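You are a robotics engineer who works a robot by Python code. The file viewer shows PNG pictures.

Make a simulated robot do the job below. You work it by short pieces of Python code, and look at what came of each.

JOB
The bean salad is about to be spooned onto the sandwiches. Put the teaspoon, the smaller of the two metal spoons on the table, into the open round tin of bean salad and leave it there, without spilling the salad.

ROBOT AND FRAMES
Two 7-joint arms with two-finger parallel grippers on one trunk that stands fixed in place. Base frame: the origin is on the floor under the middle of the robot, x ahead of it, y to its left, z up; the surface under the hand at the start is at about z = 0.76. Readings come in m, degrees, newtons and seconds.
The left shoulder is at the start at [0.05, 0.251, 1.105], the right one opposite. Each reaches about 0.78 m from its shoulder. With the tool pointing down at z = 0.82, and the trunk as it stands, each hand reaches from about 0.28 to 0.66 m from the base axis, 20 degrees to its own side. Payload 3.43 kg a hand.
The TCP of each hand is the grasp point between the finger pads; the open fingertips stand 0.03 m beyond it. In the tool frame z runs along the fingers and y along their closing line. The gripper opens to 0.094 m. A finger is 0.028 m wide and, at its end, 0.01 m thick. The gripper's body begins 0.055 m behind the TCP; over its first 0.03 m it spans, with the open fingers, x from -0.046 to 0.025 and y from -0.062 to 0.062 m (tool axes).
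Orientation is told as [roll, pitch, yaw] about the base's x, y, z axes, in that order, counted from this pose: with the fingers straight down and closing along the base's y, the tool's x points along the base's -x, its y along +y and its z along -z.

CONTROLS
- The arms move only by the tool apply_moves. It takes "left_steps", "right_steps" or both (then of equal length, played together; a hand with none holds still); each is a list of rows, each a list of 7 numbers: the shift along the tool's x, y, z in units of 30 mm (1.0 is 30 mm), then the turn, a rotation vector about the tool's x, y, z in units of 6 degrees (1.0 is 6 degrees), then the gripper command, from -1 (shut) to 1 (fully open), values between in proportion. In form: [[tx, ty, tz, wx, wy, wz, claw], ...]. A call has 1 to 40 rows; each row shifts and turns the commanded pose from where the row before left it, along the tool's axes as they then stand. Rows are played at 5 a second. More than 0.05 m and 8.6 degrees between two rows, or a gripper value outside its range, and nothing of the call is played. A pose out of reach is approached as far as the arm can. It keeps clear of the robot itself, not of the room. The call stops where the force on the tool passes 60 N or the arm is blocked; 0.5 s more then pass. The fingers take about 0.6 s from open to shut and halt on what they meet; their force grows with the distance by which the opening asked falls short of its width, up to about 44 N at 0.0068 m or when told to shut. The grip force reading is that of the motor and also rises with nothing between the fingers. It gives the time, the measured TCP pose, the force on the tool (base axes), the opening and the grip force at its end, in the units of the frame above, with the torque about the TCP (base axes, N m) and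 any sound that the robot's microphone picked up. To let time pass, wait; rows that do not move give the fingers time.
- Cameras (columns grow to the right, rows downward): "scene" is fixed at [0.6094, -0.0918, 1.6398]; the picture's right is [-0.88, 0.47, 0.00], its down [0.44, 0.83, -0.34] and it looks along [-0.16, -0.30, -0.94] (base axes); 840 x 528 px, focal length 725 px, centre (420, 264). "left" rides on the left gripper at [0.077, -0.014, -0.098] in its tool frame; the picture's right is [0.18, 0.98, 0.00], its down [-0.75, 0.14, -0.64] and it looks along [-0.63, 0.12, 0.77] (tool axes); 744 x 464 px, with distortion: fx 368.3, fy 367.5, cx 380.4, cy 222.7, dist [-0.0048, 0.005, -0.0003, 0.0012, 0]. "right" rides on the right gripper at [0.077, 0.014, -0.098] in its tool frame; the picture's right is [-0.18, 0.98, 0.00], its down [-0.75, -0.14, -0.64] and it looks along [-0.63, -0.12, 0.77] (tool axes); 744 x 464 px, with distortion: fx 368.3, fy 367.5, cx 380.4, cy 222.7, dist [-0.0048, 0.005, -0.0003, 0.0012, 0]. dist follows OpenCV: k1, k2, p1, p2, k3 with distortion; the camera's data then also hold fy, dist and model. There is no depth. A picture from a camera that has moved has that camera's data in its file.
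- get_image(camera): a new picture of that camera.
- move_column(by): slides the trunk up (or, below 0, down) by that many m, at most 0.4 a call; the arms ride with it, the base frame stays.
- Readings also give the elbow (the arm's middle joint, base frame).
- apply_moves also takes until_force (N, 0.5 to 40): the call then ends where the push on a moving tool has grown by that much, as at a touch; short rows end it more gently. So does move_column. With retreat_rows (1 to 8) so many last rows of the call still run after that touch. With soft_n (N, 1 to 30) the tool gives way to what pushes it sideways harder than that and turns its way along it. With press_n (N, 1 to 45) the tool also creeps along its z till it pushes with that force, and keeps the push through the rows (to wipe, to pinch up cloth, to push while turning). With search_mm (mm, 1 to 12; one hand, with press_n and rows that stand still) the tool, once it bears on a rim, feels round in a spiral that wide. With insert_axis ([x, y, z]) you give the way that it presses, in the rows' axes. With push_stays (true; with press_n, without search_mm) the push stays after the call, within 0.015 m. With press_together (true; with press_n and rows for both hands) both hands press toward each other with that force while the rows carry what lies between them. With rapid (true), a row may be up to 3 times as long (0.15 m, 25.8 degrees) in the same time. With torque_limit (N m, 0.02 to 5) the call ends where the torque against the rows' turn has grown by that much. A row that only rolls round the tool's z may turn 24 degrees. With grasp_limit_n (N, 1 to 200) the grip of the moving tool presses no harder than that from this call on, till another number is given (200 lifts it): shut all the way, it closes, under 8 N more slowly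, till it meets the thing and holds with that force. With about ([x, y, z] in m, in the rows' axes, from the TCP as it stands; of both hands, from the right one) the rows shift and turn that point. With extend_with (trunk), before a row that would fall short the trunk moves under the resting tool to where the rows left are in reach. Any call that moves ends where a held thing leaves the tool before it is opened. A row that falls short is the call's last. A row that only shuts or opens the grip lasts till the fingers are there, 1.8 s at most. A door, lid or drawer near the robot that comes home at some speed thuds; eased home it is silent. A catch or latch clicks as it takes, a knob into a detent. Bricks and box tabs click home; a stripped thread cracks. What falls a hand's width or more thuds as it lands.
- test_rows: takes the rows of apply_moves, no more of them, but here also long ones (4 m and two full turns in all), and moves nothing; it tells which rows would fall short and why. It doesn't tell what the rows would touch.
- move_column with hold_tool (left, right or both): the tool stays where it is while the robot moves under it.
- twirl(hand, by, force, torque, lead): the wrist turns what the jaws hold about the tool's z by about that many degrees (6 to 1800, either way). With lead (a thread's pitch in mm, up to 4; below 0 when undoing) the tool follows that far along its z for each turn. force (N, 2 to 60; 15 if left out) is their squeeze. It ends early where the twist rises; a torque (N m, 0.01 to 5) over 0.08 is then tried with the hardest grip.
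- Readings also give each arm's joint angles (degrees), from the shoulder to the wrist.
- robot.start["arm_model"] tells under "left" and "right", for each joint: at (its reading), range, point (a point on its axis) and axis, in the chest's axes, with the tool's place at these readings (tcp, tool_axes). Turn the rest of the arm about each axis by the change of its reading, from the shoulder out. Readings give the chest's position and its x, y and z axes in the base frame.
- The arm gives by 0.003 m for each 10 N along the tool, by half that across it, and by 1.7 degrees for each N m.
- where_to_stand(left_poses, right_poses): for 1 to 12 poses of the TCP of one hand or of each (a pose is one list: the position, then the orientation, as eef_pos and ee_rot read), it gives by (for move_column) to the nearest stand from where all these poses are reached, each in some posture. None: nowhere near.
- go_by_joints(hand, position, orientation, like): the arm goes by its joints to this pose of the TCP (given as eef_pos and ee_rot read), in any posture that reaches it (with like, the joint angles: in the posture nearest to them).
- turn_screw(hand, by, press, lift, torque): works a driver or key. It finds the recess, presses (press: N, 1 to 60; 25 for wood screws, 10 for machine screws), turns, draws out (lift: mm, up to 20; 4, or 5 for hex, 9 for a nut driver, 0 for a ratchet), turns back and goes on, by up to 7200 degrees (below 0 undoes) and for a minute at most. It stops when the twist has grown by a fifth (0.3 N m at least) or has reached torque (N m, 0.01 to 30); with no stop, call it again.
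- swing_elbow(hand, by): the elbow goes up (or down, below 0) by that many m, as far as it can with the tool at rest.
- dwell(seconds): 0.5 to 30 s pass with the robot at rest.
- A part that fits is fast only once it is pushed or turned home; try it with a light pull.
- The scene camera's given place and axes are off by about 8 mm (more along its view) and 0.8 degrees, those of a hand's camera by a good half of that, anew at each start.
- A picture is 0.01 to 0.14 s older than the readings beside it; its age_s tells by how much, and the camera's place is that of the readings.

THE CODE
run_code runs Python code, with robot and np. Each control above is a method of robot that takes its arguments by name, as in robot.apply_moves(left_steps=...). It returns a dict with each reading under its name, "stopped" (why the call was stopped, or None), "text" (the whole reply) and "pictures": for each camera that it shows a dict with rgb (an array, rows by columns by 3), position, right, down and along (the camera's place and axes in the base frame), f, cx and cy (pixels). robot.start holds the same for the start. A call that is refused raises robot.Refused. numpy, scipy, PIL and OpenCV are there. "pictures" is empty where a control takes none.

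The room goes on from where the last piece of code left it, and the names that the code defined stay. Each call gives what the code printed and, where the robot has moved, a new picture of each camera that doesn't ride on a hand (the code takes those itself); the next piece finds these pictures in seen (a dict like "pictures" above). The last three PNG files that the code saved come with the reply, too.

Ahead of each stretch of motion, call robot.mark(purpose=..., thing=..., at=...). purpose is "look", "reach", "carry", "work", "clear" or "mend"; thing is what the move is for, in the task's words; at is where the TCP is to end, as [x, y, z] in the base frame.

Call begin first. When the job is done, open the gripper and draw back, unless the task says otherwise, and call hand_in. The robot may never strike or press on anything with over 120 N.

Request:
begin()

```text
The code runs in /workdir/runs/start0.
clock: 0.0
left_eef_pos: [0.3995, -0.0606, 1.0804]
left_ee_rot: [0.0, 0.0, 0.2]
left_contact_force: [-0.2, -0.4, -0.1]
left_wrist_torque: [0.02, 0.03, 0.0]
left_grip_width: 0.0937
left_grasp_force: 0.0
left_joint angles: [100.9, -5.6, -70.4, 72.6, 95.2, -110.7, 81.2]
left_elbow: [0.3385, 0.2059, 1.1645]
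right_eef_pos: [0.2583, -0.3885, 1.0206]
right_ee_rot: [0.0, 0.0, -0.1]
right_contact_force: [-0.1, -1.1, 0.4]
right_wrist_torque: [-0.06, -0.01, -0.02]
right_grip_width: 0.0941
right_grasp_force: 0.0
right_joint angles: [24.7, 125.9, -17.4, 133.0, 121.8, -76.5, 25.9]
right_elbow: [-0.0021, -0.4965, 1.2662]
trunk travel left (down, up): [-0.32, 0.112]
chest position: [0.0004, 0.0004, 1.1044]
chest axes: [[1.0, 0.0002, 0.0], [-0.0002, 1.0, 0.0], [0.0, 0.0, 1.0]]
at 0 s; pictures: scene
```

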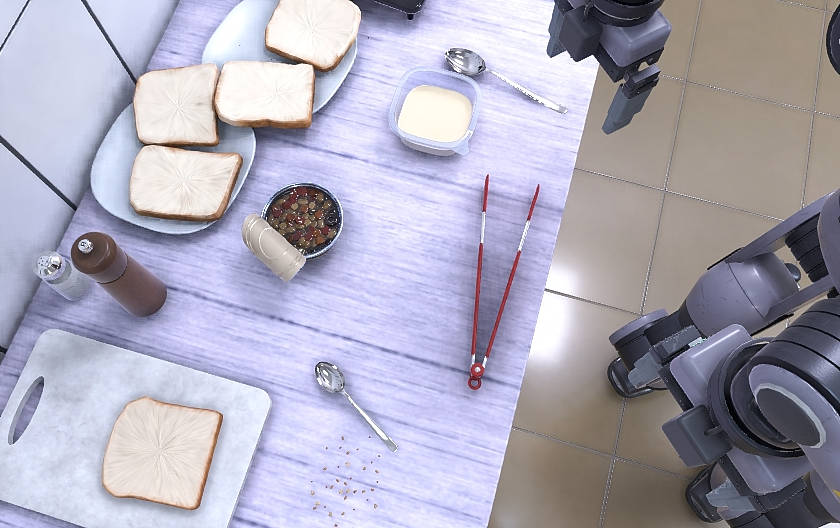

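```python
from PIL import Image
import cv2
print(robot.start.keys())
pics={}
for c in ['scene','left','right']:
    r=robot.get_image(camera=c)
    p=r['pictures'][c]; pics[c]=p
    print(c,{k:v for k,v in p.items() if k!='rgb'})
Image.fromarray(pics['left']['rgb']).save('left0.png')
Image.fromarray(pics['right']['rgb']).save('right0.png')
Image.fromarray(pics['scene']['rgb']).resize((1680,1056),Image.LANCZOS).save('scene0.png')
print(robot.start['arm_model'])
```

```text
dict_keys(['stopped', 'text', 'clock', 'left_eef_pos', 'left_ee_rot', 'left_contact_force', 'left_wrist_torque', 'left_grip_width', 'left_grasp_force', 'left_joint angles', 'left_elbow', 'right_eef_pos', 'right_ee_rot', 'right_contact_force', 'right_wrist_torque', 'right_grip_width', 'right_grasp_force', 'right_joint angles', 'right_elbow', 'trunk travel left (down, up)', 'chest position', 'chest axes', 'pictures', 'arm_model'])
scene {'position': array([ 0.6094, -0.0918,  1.6398]), 'right': array([-0.8836,  0.4682,  0.    ]), 'down': array([ 0.4396,  0.8296, -0.3442]), 'along': array([-0.1612, -0.3042, -0.9389]), 'f': 725.3, 'cx': 420.0, 'cy': 264.0, 'age_s': 0.112}
left {'position': array([ 0.3238, -0.073 ,  1.1776]), 'right': array([-1.869e-01,  9.823e-01, -9.000e-04]), 'down': array([0.7524, 0.1438, 0.6428]), 'along': array([ 0.6316,  0.1195, -0.766 ]), 'f': 368.3, 'cx': 380.4, 'cy': 222.7, 'fy': 367.5, 'dist': array([-0.0048,  0.005 , -0.0003,  0.0012,  0.    ]), 'model': 'radial', 'age_s': 0.121}
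right {'position': array([ 0.1811, -0.3731,  1.1172]), 'right': array([ 0.1843,  0.9828, -0.0017]), 'down': array([ 0.7522, -0.1399,  0.644 ]), 'along': array([ 0.6327, -0.1199, -0.765 ]), 'f': 368.3, 'cx': 380.4, 'cy': 222.7, 'fy': 367.5, 'dist': array([-0.0048,  0.005 , -0.0003,  0.0012,  0.    ]), 'model': 'radial', 'age_s': 0.126}
{'left': {'at': [100.85, -5.64, -70.43, 72.56, 95.25, -110.66, 81.16], 'range': [[-66.0, 170.0], [-23.0, 147.0], [-147.0, 147.0], [2.0, 144.0], [-164.0, 164.0], [-115.0, 115.0], [-172.0, 172.0]], 'point': [[0.05, 0.1867, 0.0], [0.05, 0.2511, 0.0], [0.1373, 0.2424, 0.0167], [0.3378, 0.2031, 0.062], [0.3708, 0.1217, 0.0962], [0.3994, -0.0592, 0.1654], [0.3994, -0.0593, 0.1104]], 'axis': [[0.0, -1.0, 0.0], [-0.1882, 0.0, 0.9821], [-0.9774, 0.0983, -0.1873], [0.1451, -0.3333, -0.9316], [-0.146, 0.924, -0.3533], [-0.9878, -0.156, 0.0002], [0.0001, 0.0006, 1.0]], 'slides': [False, False, False, False, False, False, False], 'tcp': [0.3994, -0.0594, -0.0246], 'tool_axes': [[-1.0, -0.0023, 0.0001], [-0.0023, 1.0, -0.0006], [-0.0001, -0.0006, -1.0]]}, 'right': {'at': [24.7, 125.95, -17.35, 133.05, 121.76, -76.51, 25.9], 'range': [[-66.0, 170.0], [-23.0, 147.0], [-147.0, 147.0], [2.0, 144.0], [-164.0, 164.0], [-115.0, 115.0], [-172.0, 172.0]], 'point': [[0.05, -0.1867, 0.0], [0.05, -0.2511, 0.0], [0.0281, -0.3234, 0.0476], [-0.0037, -0.4956, 0.1623], [0.0866, -0.4707, 0.1511], [0.258, -0.3875, 0.1055], [0.258, -0.3875, 0.0505]], 'axis': [[0.0, -1.0, 0.0], [-0.9085, 0.0, -0.4179], [-0.2453, -0.8096, 0.5333], [-0.052, 0.5603, 0.8266], [0.8749, 0.4246, -0.2328], [0.4367, -0.8996, 0.0004], [0.0006, -0.0002, -1.0]], 'slides': [False, False, False, False, False, False, False], 'tcp': [0.2581, -0.3875, -0.0845], 'tool_axes': [[-1.0, 0.0, -0.0006], [0.0, 1.0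, -0.0002], [0.0006, -0.0002, -1.0]]}}
at 0 s; pictures: left0.png, right0.png, scene0.png
```

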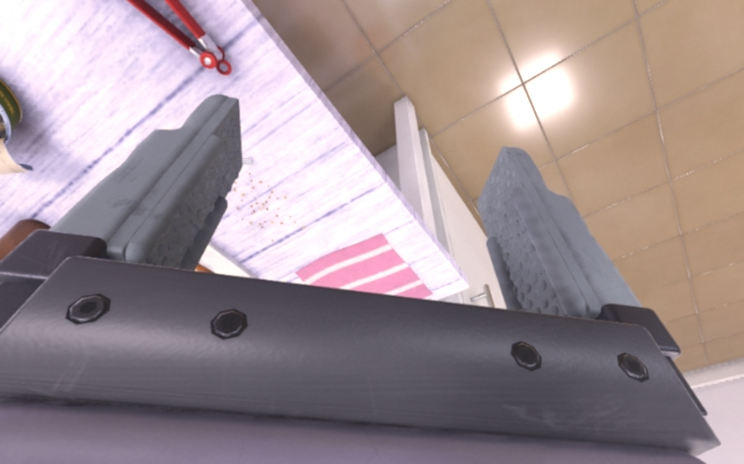

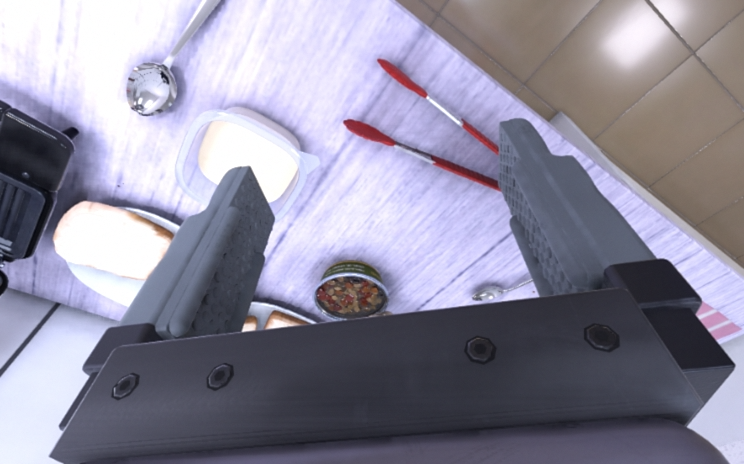

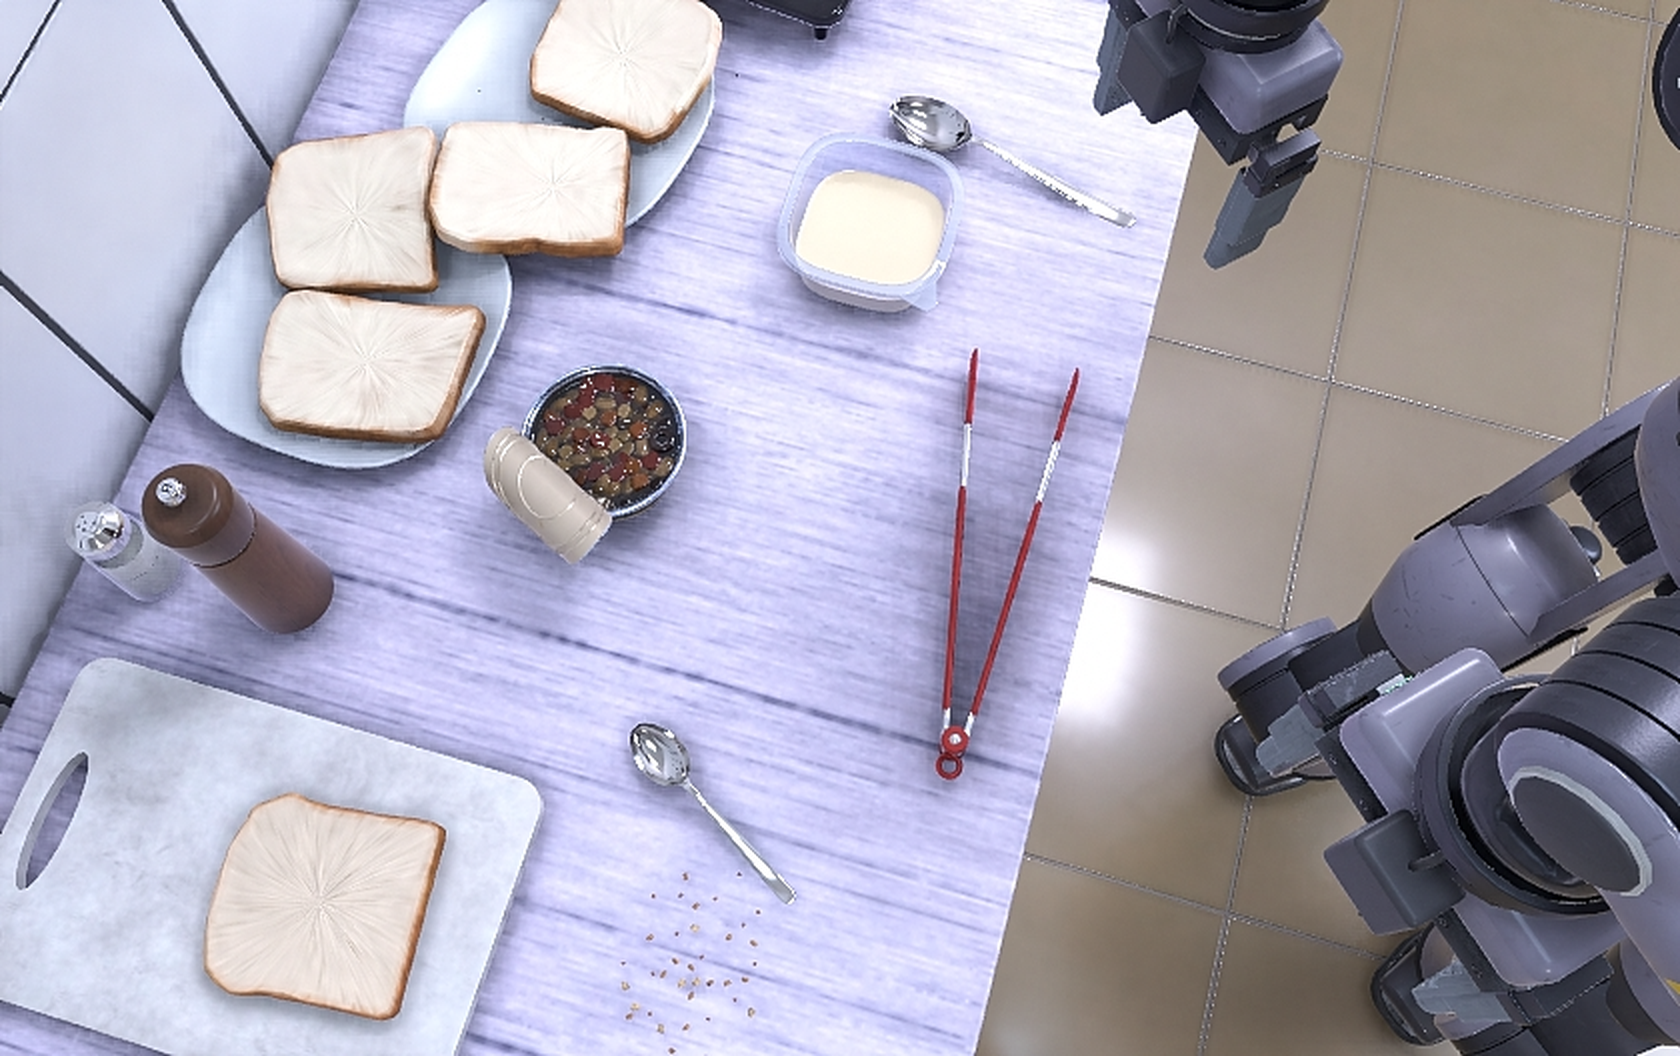

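```python
def ray(p,u,v):
    fx=p['f']; fy=p.get('fy',fx)
    if 'dist' in p:
        K=np.array([[fx,0,p['cx']],[0,fy,p['cy']],[0,0,1.]])
        x,y=cv2.undistortPoints(np.array([[[u,v]]],float),K,np.array(p['dist'])).ravel()
    else:
        x=(u-p['cx'])/fx; y=(v-p['cy'])/fy
    d=np.array(p['along'])+x*np.array(p['right'])+y*np.array(p['down'])
    return np.array(p['position'],float),d/np.linalg.norm(d)
def onz(p,u,v,z):
    o,d=ray(p,u,v); return o+d*(z-o[2])/d[2]
def proj(p,X):
    X=np.atleast_2d(X)-np.array(p['position'])
    z=X@np.array(p['along']); x=X@np.array(p['right'])/z; y=X@np.array(p['down'])/z
    if 'dist' in p:
        k1,k2,p1,p2,k3=p['dist']; r2=x*x+y*y; s=1+k1*r2+k2*r2*r2+k3*r2**3
        x,y=x*s+2*p1*x*y+p2*(r2+2*x*x), y*s+p1*(r2+2*y*y)+2*p2*x*y
    return np.c_[p['cx']+p['f']*x,p['cy']+p.get('fy',p['f'])*y]
def tri(obs):
    A=np.zeros((3,3));b=np.zeros(3);R=[]
    for p,u,v in obs:
        o,d=ray(p,u,v);M=np.eye(3)-np.outer(d,d);A+=M;b+=M@o;R.append((o,M))
    X=np.linalg.solve(A,b)
    return X,[np.linalg.norm(M@(X-o)) for o,M in R]
def crop(p,box,s,name):
    im=Image.fromarray(p['rgb']).crop(box); im=im.resize((im.width*s,im.height*s),Image.BICUBIC); im.save(name)
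np.set_printoptions(precision=4,suppress=True)
S=pics['scene']
for n,(u,v) in dict(tip=(319,362),neck=(344,393),end=(395,450),bigtip=(446,53),bigend=(567,111),tin=(303,220),tongring=(474.5,383),tongtip1=(487.5,175),tongtip2=(539,185)).items():
    print(n,onz(S,u,v,0.76))
print(tri([(S,474.5,383),(pics['left'],224,68)]))
print(tri([(S,487.5,175),(pics['right'],344,123)]))
print(tri([(S,539,185),(pics['right'],378,60)]))
print(tri([(S,303,220),(pics['right'],351,296)]))
crop(S,(225,165,365,305),7,'a.png')
crop(S,(295,340,415,470),7,'b.png')
crop(pics['right'],(295,240,545,330),6,'c.png')
```

```text
tip [ 0.6284 -0.3215  0.76  ]
neck [ 0.6178 -0.2728  0.76  ]
end [ 0.594 -0.184  0.76 ]
bigtip [ 0.2729 -0.6464  0.76  ]
bigend [ 0.1696 -0.4821  0.76  ]
tin [ 0.566  -0.5039  0.76  ]
tongring [ 0.472  -0.2093  0.76  ]
tongtip1 [ 0.3176 -0.4474  0.76  ]
tongtip2 [ 0.2638 -0.4019  0.76  ]
(array([ 0.4747, -0.2082,  0.7822]), [np.float64(0.0019872733691929678), np.float64(0.001987273369193039)])
(array([ 0.326 , -0.4367,  0.7856]), [np.float64(0.0003565176270987405), np.float64(0.00035651762709894774)])
(array([ 0.2746, -0.3929,  0.7871]), [np.float64(0.0005403168561628535), np.float64(0.0005403168561627149)])
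(array([ 0.5678, -0.4869,  0.7968]), [np.float64(0.00016887071037717695), np.float64(0.00016887071037680114)])
at 0 s; pictures: a.png, b.png, c.png
```

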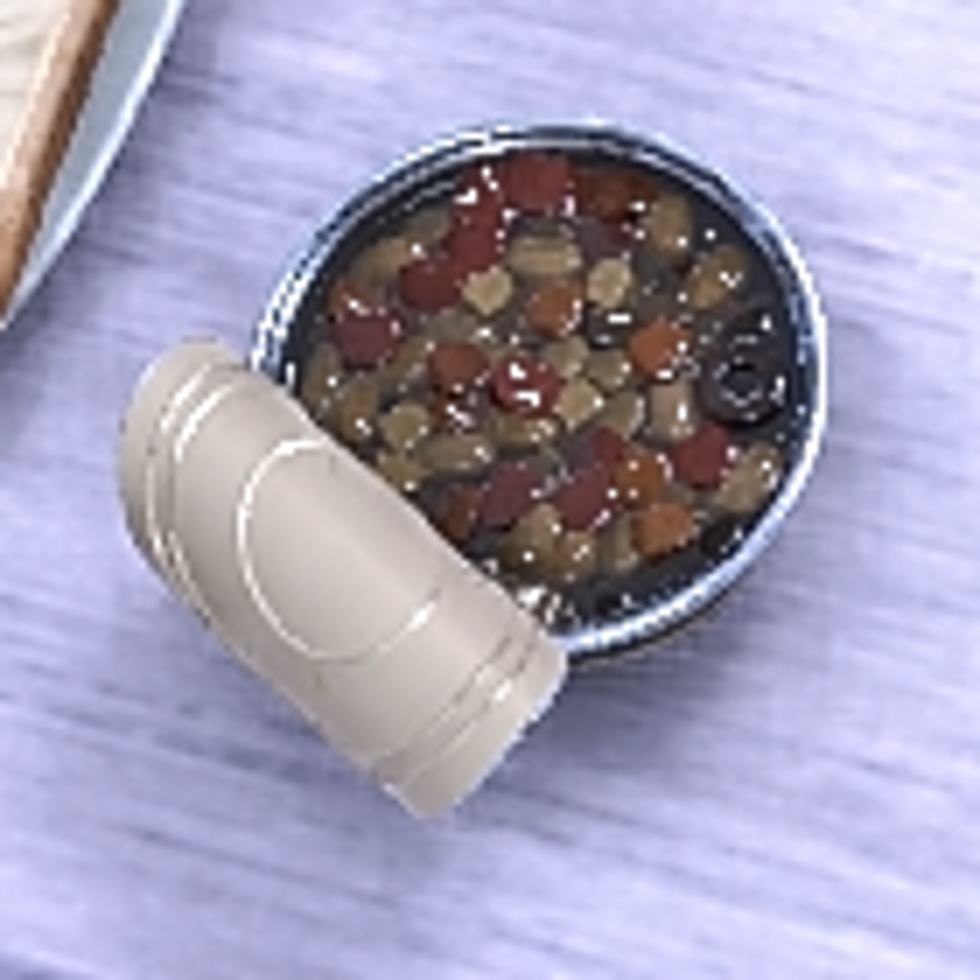

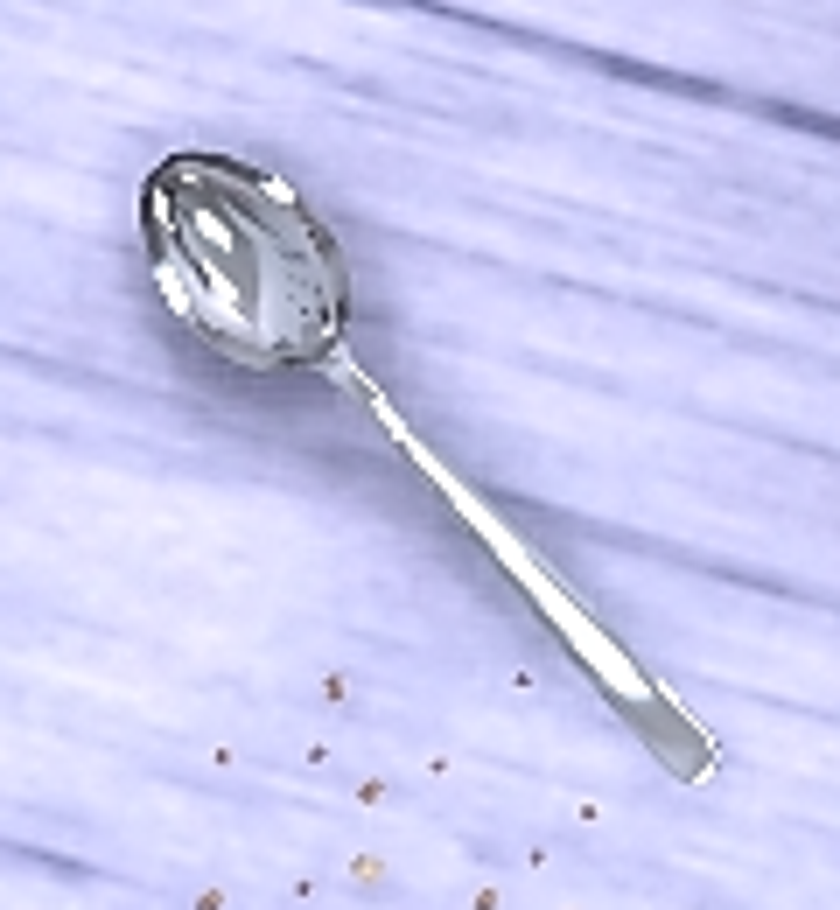

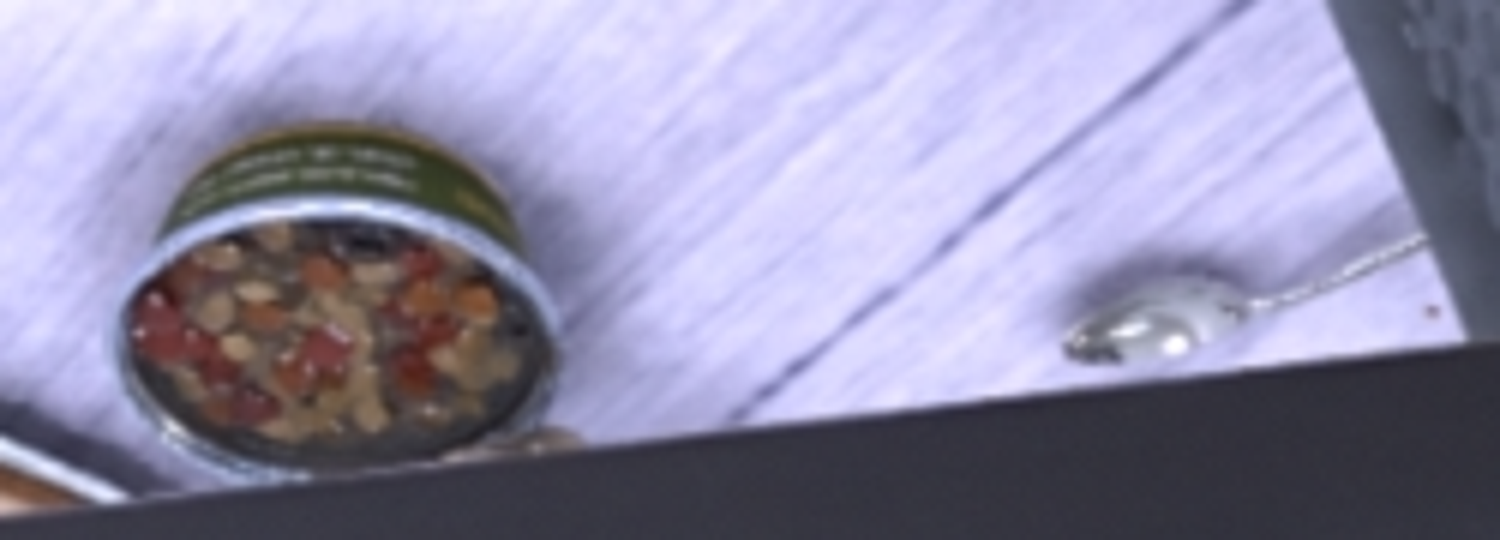

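```python
from scipy.spatial.transform import Rotation as Rot
def avg(c,n=6):
    ps=[robot.get_image(camera=c)['pictures'][c] for _ in range(n)]
    p=dict(ps[-1]); p['rgb']=np.clip(np.mean([q['rgb'].astype(float) for q in ps],0),0,255).astype(np.uint8); return p
S=avg('scene');L0=avg('left');R0=avg('right')
def ortho(p,z,x0,x1,y0,y1,res=0.0005):
    xs=np.arange(x1,x0,-res); ys=np.arange(y1,y0,-res)
    X,Y=np.meshgrid(xs,ys,indexing='ij')
    uv=proj(p,np.c_[X.ravel(),Y.ravel(),np.full(X.size,z)]).astype(np.float32)
    return cv2.remap(p['rgb'],uv[:,0].reshape(X.shape),uv[:,1].reshape(X.shape),cv2.INTER_CUBIC)
box=(0.35,0.72,-0.6,-0.05)
Image.fromarray(np.vstack([ortho(p,0.76,*box,res=0.0006) for p in (S,R0,L0)])).save('a.png')
crop(R0,(100,100,660,360),3,'b.png')
crop(L0,(0,40,330,260),4,'c.png')
```

```text
at 0 s; pictures: a.png, b.png, c.png
```

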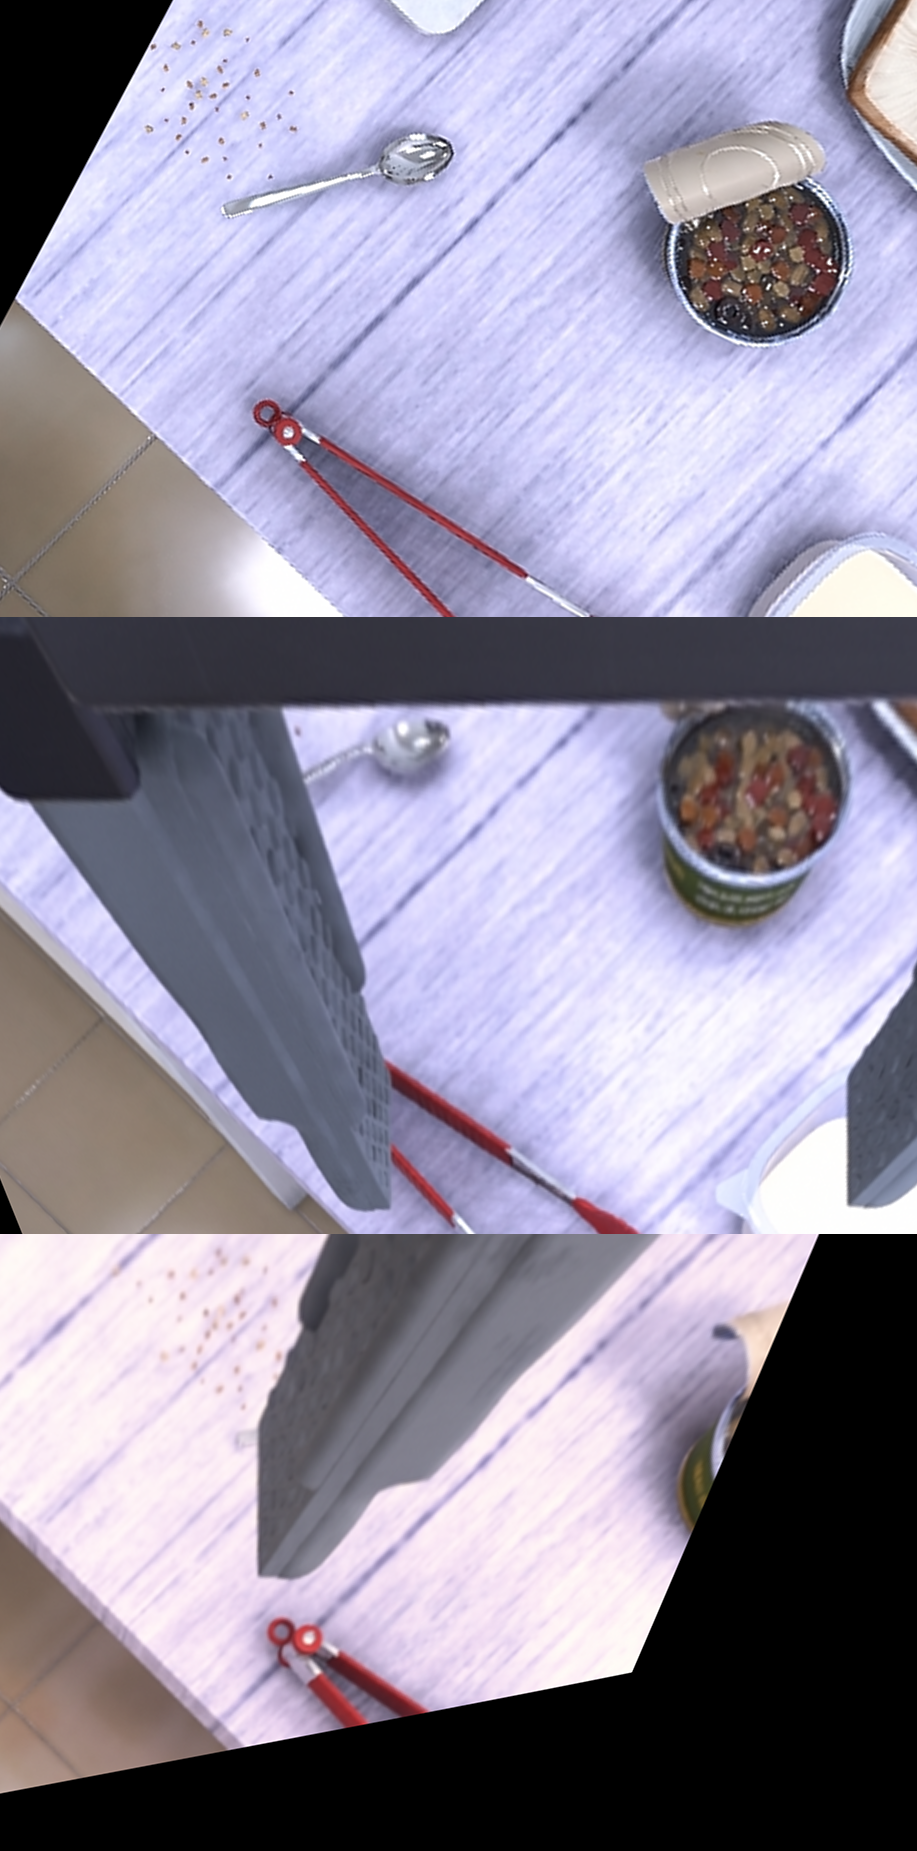

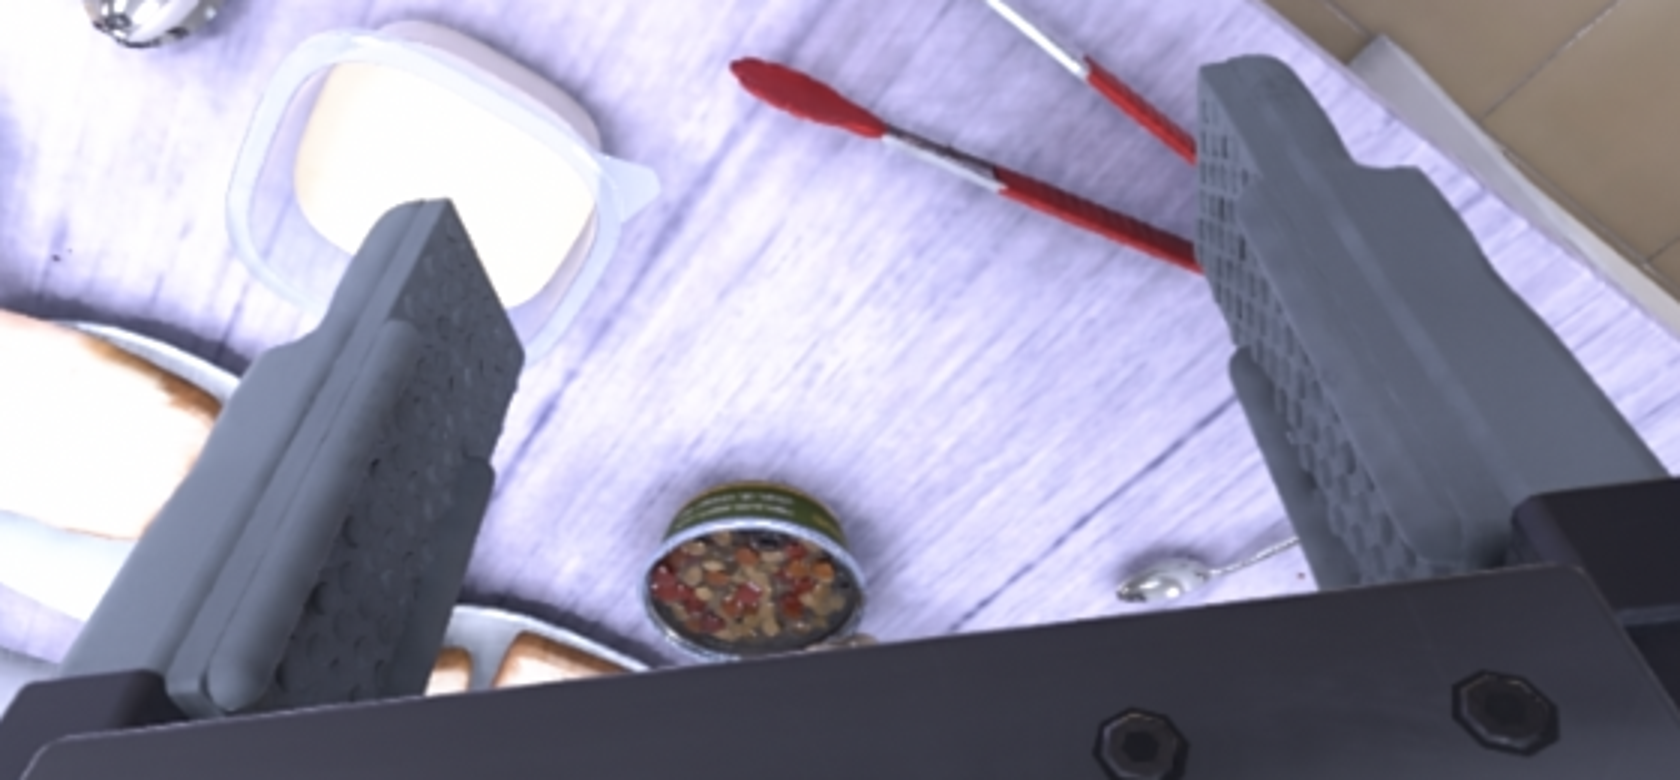

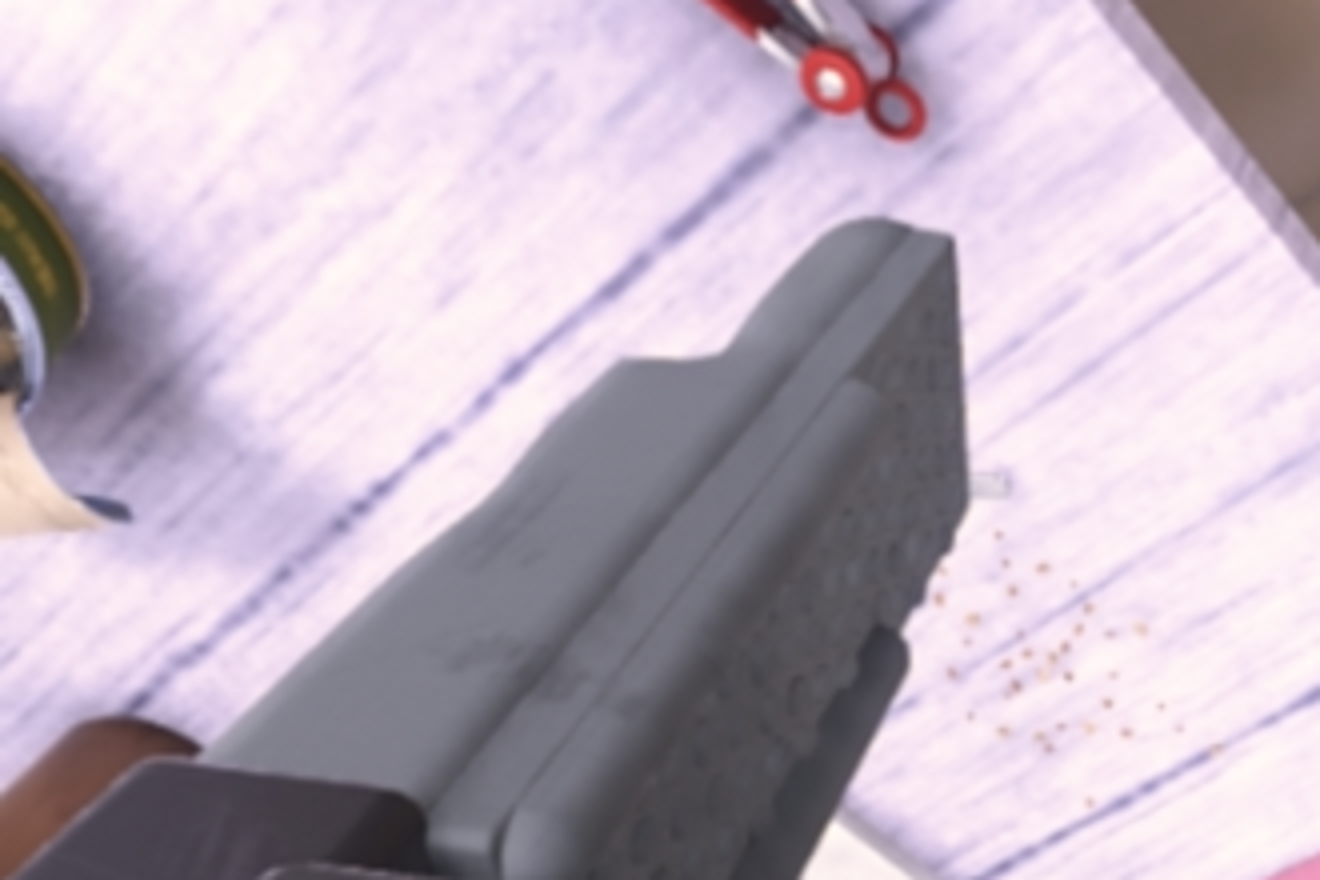

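```python
from scipy.optimize import least_squares
R_DOWN=np.diag([-1.,1,-1])
def rpy2R(rpy): return Rot.from_euler('xyz',rpy,degrees=True).as_matrix()@R_DOWN
def R2rpy(R): return Rot.from_matrix(R@R_DOWN.T).as_euler('xyz',degrees=True)
st=robot.start
P0=np.array(st['right_eef_pos']);Rr0=rpy2R(st['right_ee_rot'])
for c in [(0.014,-0.047,0.03),(-0.014,-0.047,0.03),(0.014,0.047,0.03),(-0.014,0.047,0.03)]:
    print(c,proj(R0,P0+Rr0@np.array(c)))
print('obs',[(100+u/3-.33,100+v/3-.33) for u,v in [(450,199),(525,355),(1200,68),(1198,262)]])
# rim
sp=[(225+u/7-.43,165+v/7-.43) for u,v in [(252,355),(310,245),(410,160),(560,120),(700,155),(790,240),(828,360),(800,500),(720,600),(620,650)]]
rp=[(295+u/6-.42,240+v/6-.42) for u,v in [(112,335),(150,255),(240,208),(330,196),(430,210),(520,265),(565,345),(135,410),(200,460),(290,480)]]
def circ(P):
    A=np.c_[2*P[:,:2],np.ones(len(P))];s=np.linalg.lstsq(A,(P[:,:2]**2).sum(1),rcond=None)[0];return s[:2],np.sqrt(s[2]+s[:2]@s[:2])
for z in (0.79,0.8,0.81):
    print(z,circ(np.array([onz(S,u,v,z) for u,v in sp])),circ(np.array([onz(R0,u,v,z) for u,v in rp])))
print('tin foot near side',onz(R0,295+335/6,240+120/6,0.76),onz(R0,295+335/6,240+120/6,0.767))
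# crumbs
cs=[(295+u/7-.43,340+v/7-.43) for u,v in [(522,680),(588,812),(537,857),(485,900),(366,868),(371,791),(703,770)]]
cl=[(u/4-.38,40+v/4-.38) for u,v in [(0,0),(999,536),(1005,563),(1013,591),(973,620),(939,599),(1010,484)]]
for a,b in list(zip(cs,cl))[1:]: print(tri([(S,*a),(L0,*b)]))
print('tip',tri([(S,295+155/7,340+170/7),(R0,295+1063/6,240+350/6)]))
def toolR(head,tilt):  # head: direction of tool -x ; tilt>0: fingers point towards head
    return rpy2R([0,-tilt,head])
print(toolR(-76,20))
def rows_between(Pa,Ra,Pb,Rb,g):
    return [list(Ra.T@(Pb-Pa)/0.03)+list(np.degrees(Rot.from_matrix(Ra.T@Rb).as_rotvec())/6)+[g]]
for tilt in (10,20,30):
    Rg=toolR(-76,tilt); Pg=np.array([0.602,-0.215,0.765])-Rg@np.array([0.014,0,0.03])
    Pp=Pg+[0,0,0.07]
    Rf=toolR(-65,tilt-30); Pf=np.array([0.54,-0.43,0.84])
    rows=rows_between(P0,Rr0,Pp,Rg,0)+rows_between(Pp,Rg,Pg,Rg,0)+rows_between(Pg,Rg,Pp+[0,0,.03],Rg,0)+rows_between(Pp+[0,0,.03],Rg,Pf+[0,0,.06],Rf,0)+rows_between(Pf+[0,0,.06],Rf,Pf,Rf,0)
    print(tilt,robot.test_rows(right_steps=rows)['text'])
```

```text
(0.014, -0.047, 0.03) [[254.3749 158.2505]]
(-0.014, -0.047, 0.03) [[279.7113 213.0401]]
(0.014, 0.047, 0.03) [[499.3834 116.754 ]]
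(-0.014, 0.047, 0.03) [[497.8822 180.5527]]
obs [(249.67, 166.0033333333333), (274.67, 218.0033333333333), (499.67, 122.33666666666667), (499.00333333333333, 187.0033333333333)]
0.79 (array([ 0.5687, -0.4907]), np.float64(0.05343629461704356)) (array([ 0.581 , -0.4911]), np.float64(0.05371141769538993))
0.8 (array([ 0.5692, -0.486 ]), np.float64(0.0528074843720785)) (array([ 0.5688, -0.4875]), np.float64(0.05206987069980602))
0.81 (array([ 0.5697, -0.4813]), np.float64(0.05217867412711427)) (array([ 0.5566, -0.4839]), np.float64(0.050428323704222684))
tin foot near side [ 0.5356 -0.4819  0.76  ] [ 0.5287 -0.4798  0.767 ]
(array([ 0.6131, -0.1901,  0.7663]), [np.float64(0.003567346701625625), np.float64(0.0035673467016255236)])
(array([ 0.6237, -0.1881,  0.7661]), [np.float64(0.004069913741233244), np.float64(0.004069913741233347)])
(array([ 0.6345, -0.1859,  0.7664]), [np.float64(0.003974043541137725), np.float64(0.0039740435411377666)])
(array([ 0.6497, -0.1998,  0.7662]), [np.float64(0.004016108830072614), np.float64(0.004016108830072601)])
(array([ 0.6434, -0.2108,  0.7655]), [np.float64(0.004150060581410757), np.float64(0.004150060581410712)])
(array([ 0.5931, -0.1868,  0.7651]), [np.float64(0.00302756780204668), np.float64(0.0030275678020466996)])
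tip (array([ 0.632 , -0.3188,  0.7737]), [np.float64(0.002403772291741022), np.float64(0.002403772291740976)])
[[-0.2273  0.9703  0.0827]
 [ 0.9118  0.2419 -0.3319]
 [-0.342   0.     -0.9397]]
10 every row is in reach
20 every row is in reach
30 every row is in reach
at 0 s; pictures: scene
```

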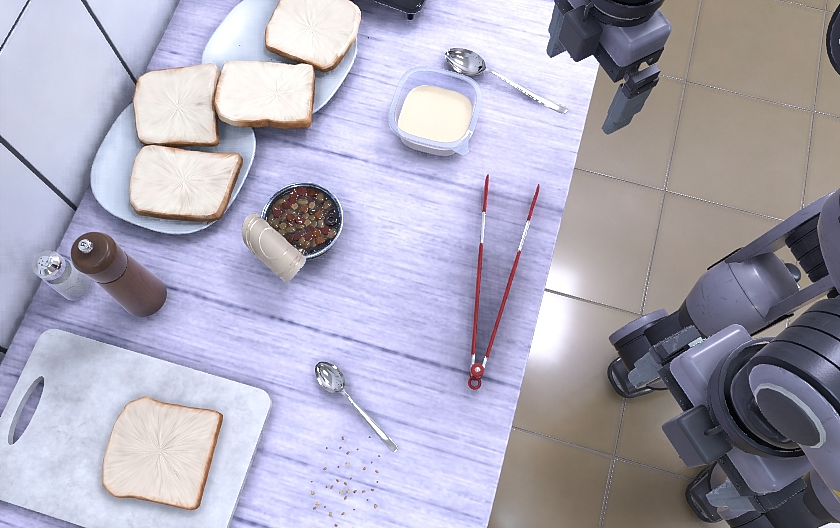

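```python
from scipy.spatial.transform import Slerp
last=robot.start
def cur(): return np.array(last['right_eef_pos'],float),rpy2R(last['right_ee_rot'])
def claw(w): return float(np.clip(2*w/0.094-1,-1,1))
def ease(t): return t*t*(3-2*t)
def bez(ctrl,s):
    c=[np.array(x,float) for x in ctrl]
    while len(c)>1: c=[a+(b-a)*s for a,b in zip(c[:-1],c[1:])]
    return c[0]
def slerp(Ra,Rb,s): return Ra@Rot.from_rotvec(Rot.from_matrix(Ra.T@Rb).as_rotvec()*s).as_matrix()
def to_rows(poses,start=None):
    P,R=start or cur(); rows=[]
    for Q,Rq,g in poses:
        rows+=rows_between(P,R,Q,Rq,g);P,R=Q,Rq
    return [[float(x) for x in r] for r in rows]
def show(r):
    for k in ('stopped','clock','right_eef_pos','right_ee_rot','right_contact_force','right_wrist_torque','right_grip_width','right_grasp_force','right_joint angles','right_elbow','left_eef_pos','chest position'): print(k,r.get(k))
def peak(rows):
    a=np.array(rows);return np.linalg.norm(a[:,:3],axis=1).max()*0.03,np.linalg.norm(a[:,3:6],axis=1).max()*6
Rg=toolR(-76,15)
Pg=np.array([0.601,-0.212,0.765])-Rg@np.array([0.014,0,0.03])
Ppre=Pg-Rg[:,2]*0.06
P,R=cur();N=17
poses=[]
for i in range(1,N+1):
    s=ease(i/N)
    poses.append((bez([P,[0.54,-0.29,0.97],Ppre],s),slerp(R,Rg,s),1+(claw(0.046)-1)*s))
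rows=to_rows(poses);print(Ppre,peak(rows));t=robot.test_rows(right_steps=rows)['text'];print(t)
if 'every row is in reach' in t:
    robot.mark(purpose='reach',thing='teaspoon',at=[float(x) for x in Ppre])
    last=robot.apply_moves(right_steps=rows);show(last)
    R1=avg('right');st1=last
    Image.fromarray(R1['rgb']).resize((1488,928),Image.BICUBIC).save('a.png')
```

```text
[ 0.5986 -0.2025  0.8556] (np.float64(0.03998013724747241), np.float64(6.799356075171442))
right hand would fall short: row 11, 12, 13, 14, 15, 16 (row 11: joint 1, 2 at its end (1 is at the shoulder); short by 0.025 m and 5.0 degrees; another posture of the arm reaches the last pose; with extend_with the robot looks for a place from which the rows are in reach)
at 0 s; pictures: scene
```

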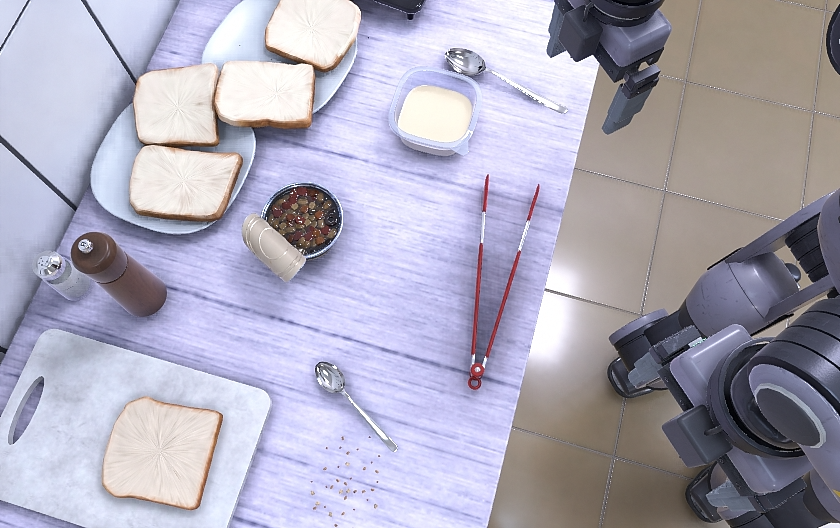

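```python
def reach_rows(ctrl,N=17,rp=1.0):
    P,R=cur();poses=[]
    for i in range(1,N+1):
        s=ease(i/N)
        poses.append((bez([P]+ctrl+[Ppre],s),slerp(R,Rg,s**rp),1+(claw(0.046)-1)*s))
    return poses
Rf=toolR(-65,-12); Pf=np.array([0.535,-0.425,0.84])
tail=[(Pg,Rg,0),(Pg+[0,0,.04],Rg,0)]+[(bez([Pg+[0,0,.04],Pg+[0,0,.12],Pf+[0,0,.04]],s),slerp(Rg,Rf,s),0) for s in np.linspace(.1,1,10)]+[(Pf,Rf,0)]
for name,ctrl in dict(straight=[],low=[[0.42,-0.31,0.89]],low2=[[0.5,-0.25,0.9]],inn=[[0.42,-0.26,0.92]]).items():
    for rp in (0.7,1,1.5):
        print(name,rp,robot.test_rows(right_steps=to_rows(reach_rows(ctrl,17,rp)+tail))['text'])
AM=robot.start['arm_model']['right']
def fk(q,AM=AM,chest=np.array([0.0004,0.0004,1.1044])):
    T=np.eye(4);pts=[]
    for i in range(7):
        a=np.array(AM['axis'][i]);p=np.array(AM['point'][i])
        pts.append(T[:3,:3]@p+T[:3,3]+chest)
        Ri=Rot.from_rotvec(a/np.linalg.norm(a)*np.radians(q[i]-AM['at'][i])).as_matrix()
        Ti=np.eye(4);Ti[:3,:3]=Ri;Ti[:3,3]=p-Ri@p;T=T@Ti
    return T[:3,:3]@np.array(AM['tcp'])+T[:3,3]+chest,T[:3,:3]@np.array(AM['tool_axes']).T,np.array(pts)
lo,hi=np.array(AM['range']).T
def ik(P,R,q0):
    f=lambda q:np.r_[(fk(q)[0]-P)*1000,np.degrees(Rot.from_matrix(R.T@fk(q)[1]).as_rotvec())*3,(q-q0)*0.01]
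    r=least_squares(f,np.clip(q0,lo+1,hi-1),bounds=(lo,hi));return r.x,np.abs(r.fun[:6]).max()
rng=np.random.default_rng(0)
for k in range(14):
    q,e=ik(Ppre,Rg,np.array(AM['at']) if k==0 else rng.uniform(lo,hi))
    if e<1: print(np.round(q),fk(q)[2][3],fk(q)[2][5])
```

```text
straight 0.7 right hand would fall short: row 12, 13, 14, 15, 16, 17, 18, 19, 20, 21, 22, 23, 24, 25, 26, 27, 28, 29, 30 (row 12: joint 1, 2 at its end (1 is at the shoulder); short by 0.032 m and 4.0 degrees; another posture of the arm reaches the last pose; with extend_with the robot looks for a place from which the rows are in reach)
straight 1 right hand would fall short: row 12, 13, 14, 15, 16, 17, 18, 19, 20, 21, 22, 23, 24, 25, 26, 27, 28, 29, 30 (row 12: joint 1, 2 at its end (1 is at the shoulder); short by 0.03 m and 5.0 degrees; another posture of the arm reaches the last pose; with extend_with the robot looks for a place from which the rows are in reach)
straight 1.5 right hand would fall short: row 12, 13, 14, 15, 16, 17, 18, 19, 20, 21, 22, 23, 24, 25, 26, 27, 28, 29, 30 (row 12: joint 1, 2 at its end (1 is at the shoulder); short by 0.026 m and 6.0 degrees; another posture of the arm reaches the last pose; with extend_with the robot looks for a place from which the rows are in reach)
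low 0.7 right hand would fall short: row 12, 13, 14, 15, 16, 17, 18, 19, 20, 21, 22, 23, 24, 25, 26, 27, 28, 29, 30 (row 12: joint 1, 2 at its end (1 is at the shoulder); short by 0.034 m and 5.0 degrees; another posture of the arm reaches the last pose; with extend_with the robot looks for a place from which the rows are in reach)
low 1 right hand would fall short: row 12, 13, 14, 15, 16, 17, 18, 19, 20, 21, 22, 23, 24, 25, 26, 27, 28, 29, 30 (row 12: joint 1, 2 at its end (1 is at the shoulder); short by 0.031 m and 5.0 degrees; another posture of the arm reaches the last pose; with extend_with the robot looks for a place from which the rows are in reach)
low 1.5 right hand would fall short: row 12, 13, 14, 15, 16, 17, 18, 19, 20, 21, 22, 23, 24, 25, 26, 27, 28, 29, 30 (row 12: joint 1, 2 at its end (1 is at the shoulder); short by 0.028 m and 6.0 degrees; another posture of the arm reaches the last pose; with extend_with the robot looks for a place from which the rows are in reach)
low2 0.7 right hand would fall short: row 10, 11, 12, 13, 14, 15, 16, 17, 18, 19, 20, 21, 22, 23, 24, 25, 26, 27, 28, 29, 30 (row 10: joint 1, 2 at its end (1 is at the shoulder); short by 0.005 m and 1.0 degrees; another posture of the arm reaches the last pose; with extend_with the robot looks for a place from which the rows are in reach)
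low2 1 right hand would fall short: row 11, 12, 13, 14, 15, 16, 17, 18, 19, 20, 21, 22, 23, 24, 25, 26, 27, 28, 29, 30 (row 11: joint 1, 2 at its end (1 is at the shoulder); short by 0.032 m and 6.0 degrees; another posture of the arm reaches the last pose; with extend_with the robot looks for a place from which the rows are in reach)
low2 1.5 right hand would fall short: row 11, 12, 13, 14, 15, 16, 17, 18, 19, 20, 21, 22, 23, 24, 25, 26, 27, 28, 29, 30 (row 11: joint 1, 2 at its end (1 is at the shoulder); short by 0.028 m and 7.0 degrees; another posture of the arm reaches the last pose; with extend_with the robot looks for a place from which the rows are in reach)
inn 0.7 right hand would fall short: row 11, 12, 13, 14, 15, 16, 17, 18, 19, 20, 21, 22, 23, 24, 25, 26, 27, 28, 29, 30 (row 11: joint 1, 2 at its end (1 is at the shoulder); short by 0.009 m and 1.0 degrees; another posture of the arm reaches the last pose; with extend_with the robot looks for a place from which the rows are in reach)
inn 1 right hand would fall short: row 11, 12, 13, 14, 15, 16, 17, 18, 19, 20, 21, 22, 23, 24, 25, 26, 27, 28, 29, 30 (row 11: joint 1, 2 at its end (1 is at the shoulder); short by 0.006 m and 1.0 degrees; another posture of the arm reaches the last pose; with extend_with the robot looks for a place from which the rows are in reach)
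inn 1.5 right hand would fall short: row 12, 13, 14, 15, 16, 17, 18, 19, 20, 21, 22, 23, 24, 25, 26, 27, 28, 29, 30 (row 12: joint 1, 2 at its end (1 is at the shoulder); short by 0.033 m and 8.0 degrees; another posture of the arm reaches the last pose; with extend_with the robot looks for a place from which the rows are in reach)
[ 104.    3. -147.   49.  126.  -66.  108.] [ 0.3438 -0.2559  1.1581] [ 0.5867 -0.1548  1.0391]
[  62.  -23.   29.   50.  129.   98. -112.] [ 0.3028 -0.1431  0.9873] [ 0.5867 -0.1548  1.0391]
[  76.   13.  -73.   50. -124.   97.  -71.] [ 0.3371 -0.3001  1.0383] [ 0.5867 -0.1548  1.0391]
[  61.  -23.   29.   50.  129.   98. -112.] [ 0.3028 -0.1431  0.9873] [ 0.5867 -0.1548  1.0391]
[  63.    4.  -36.   49.   20. -106.   96.] [ 0.3238 -0.2614  0.9854] [ 0.5867 -0.1548  1.0391]
at 0 s; pictures: scene
```

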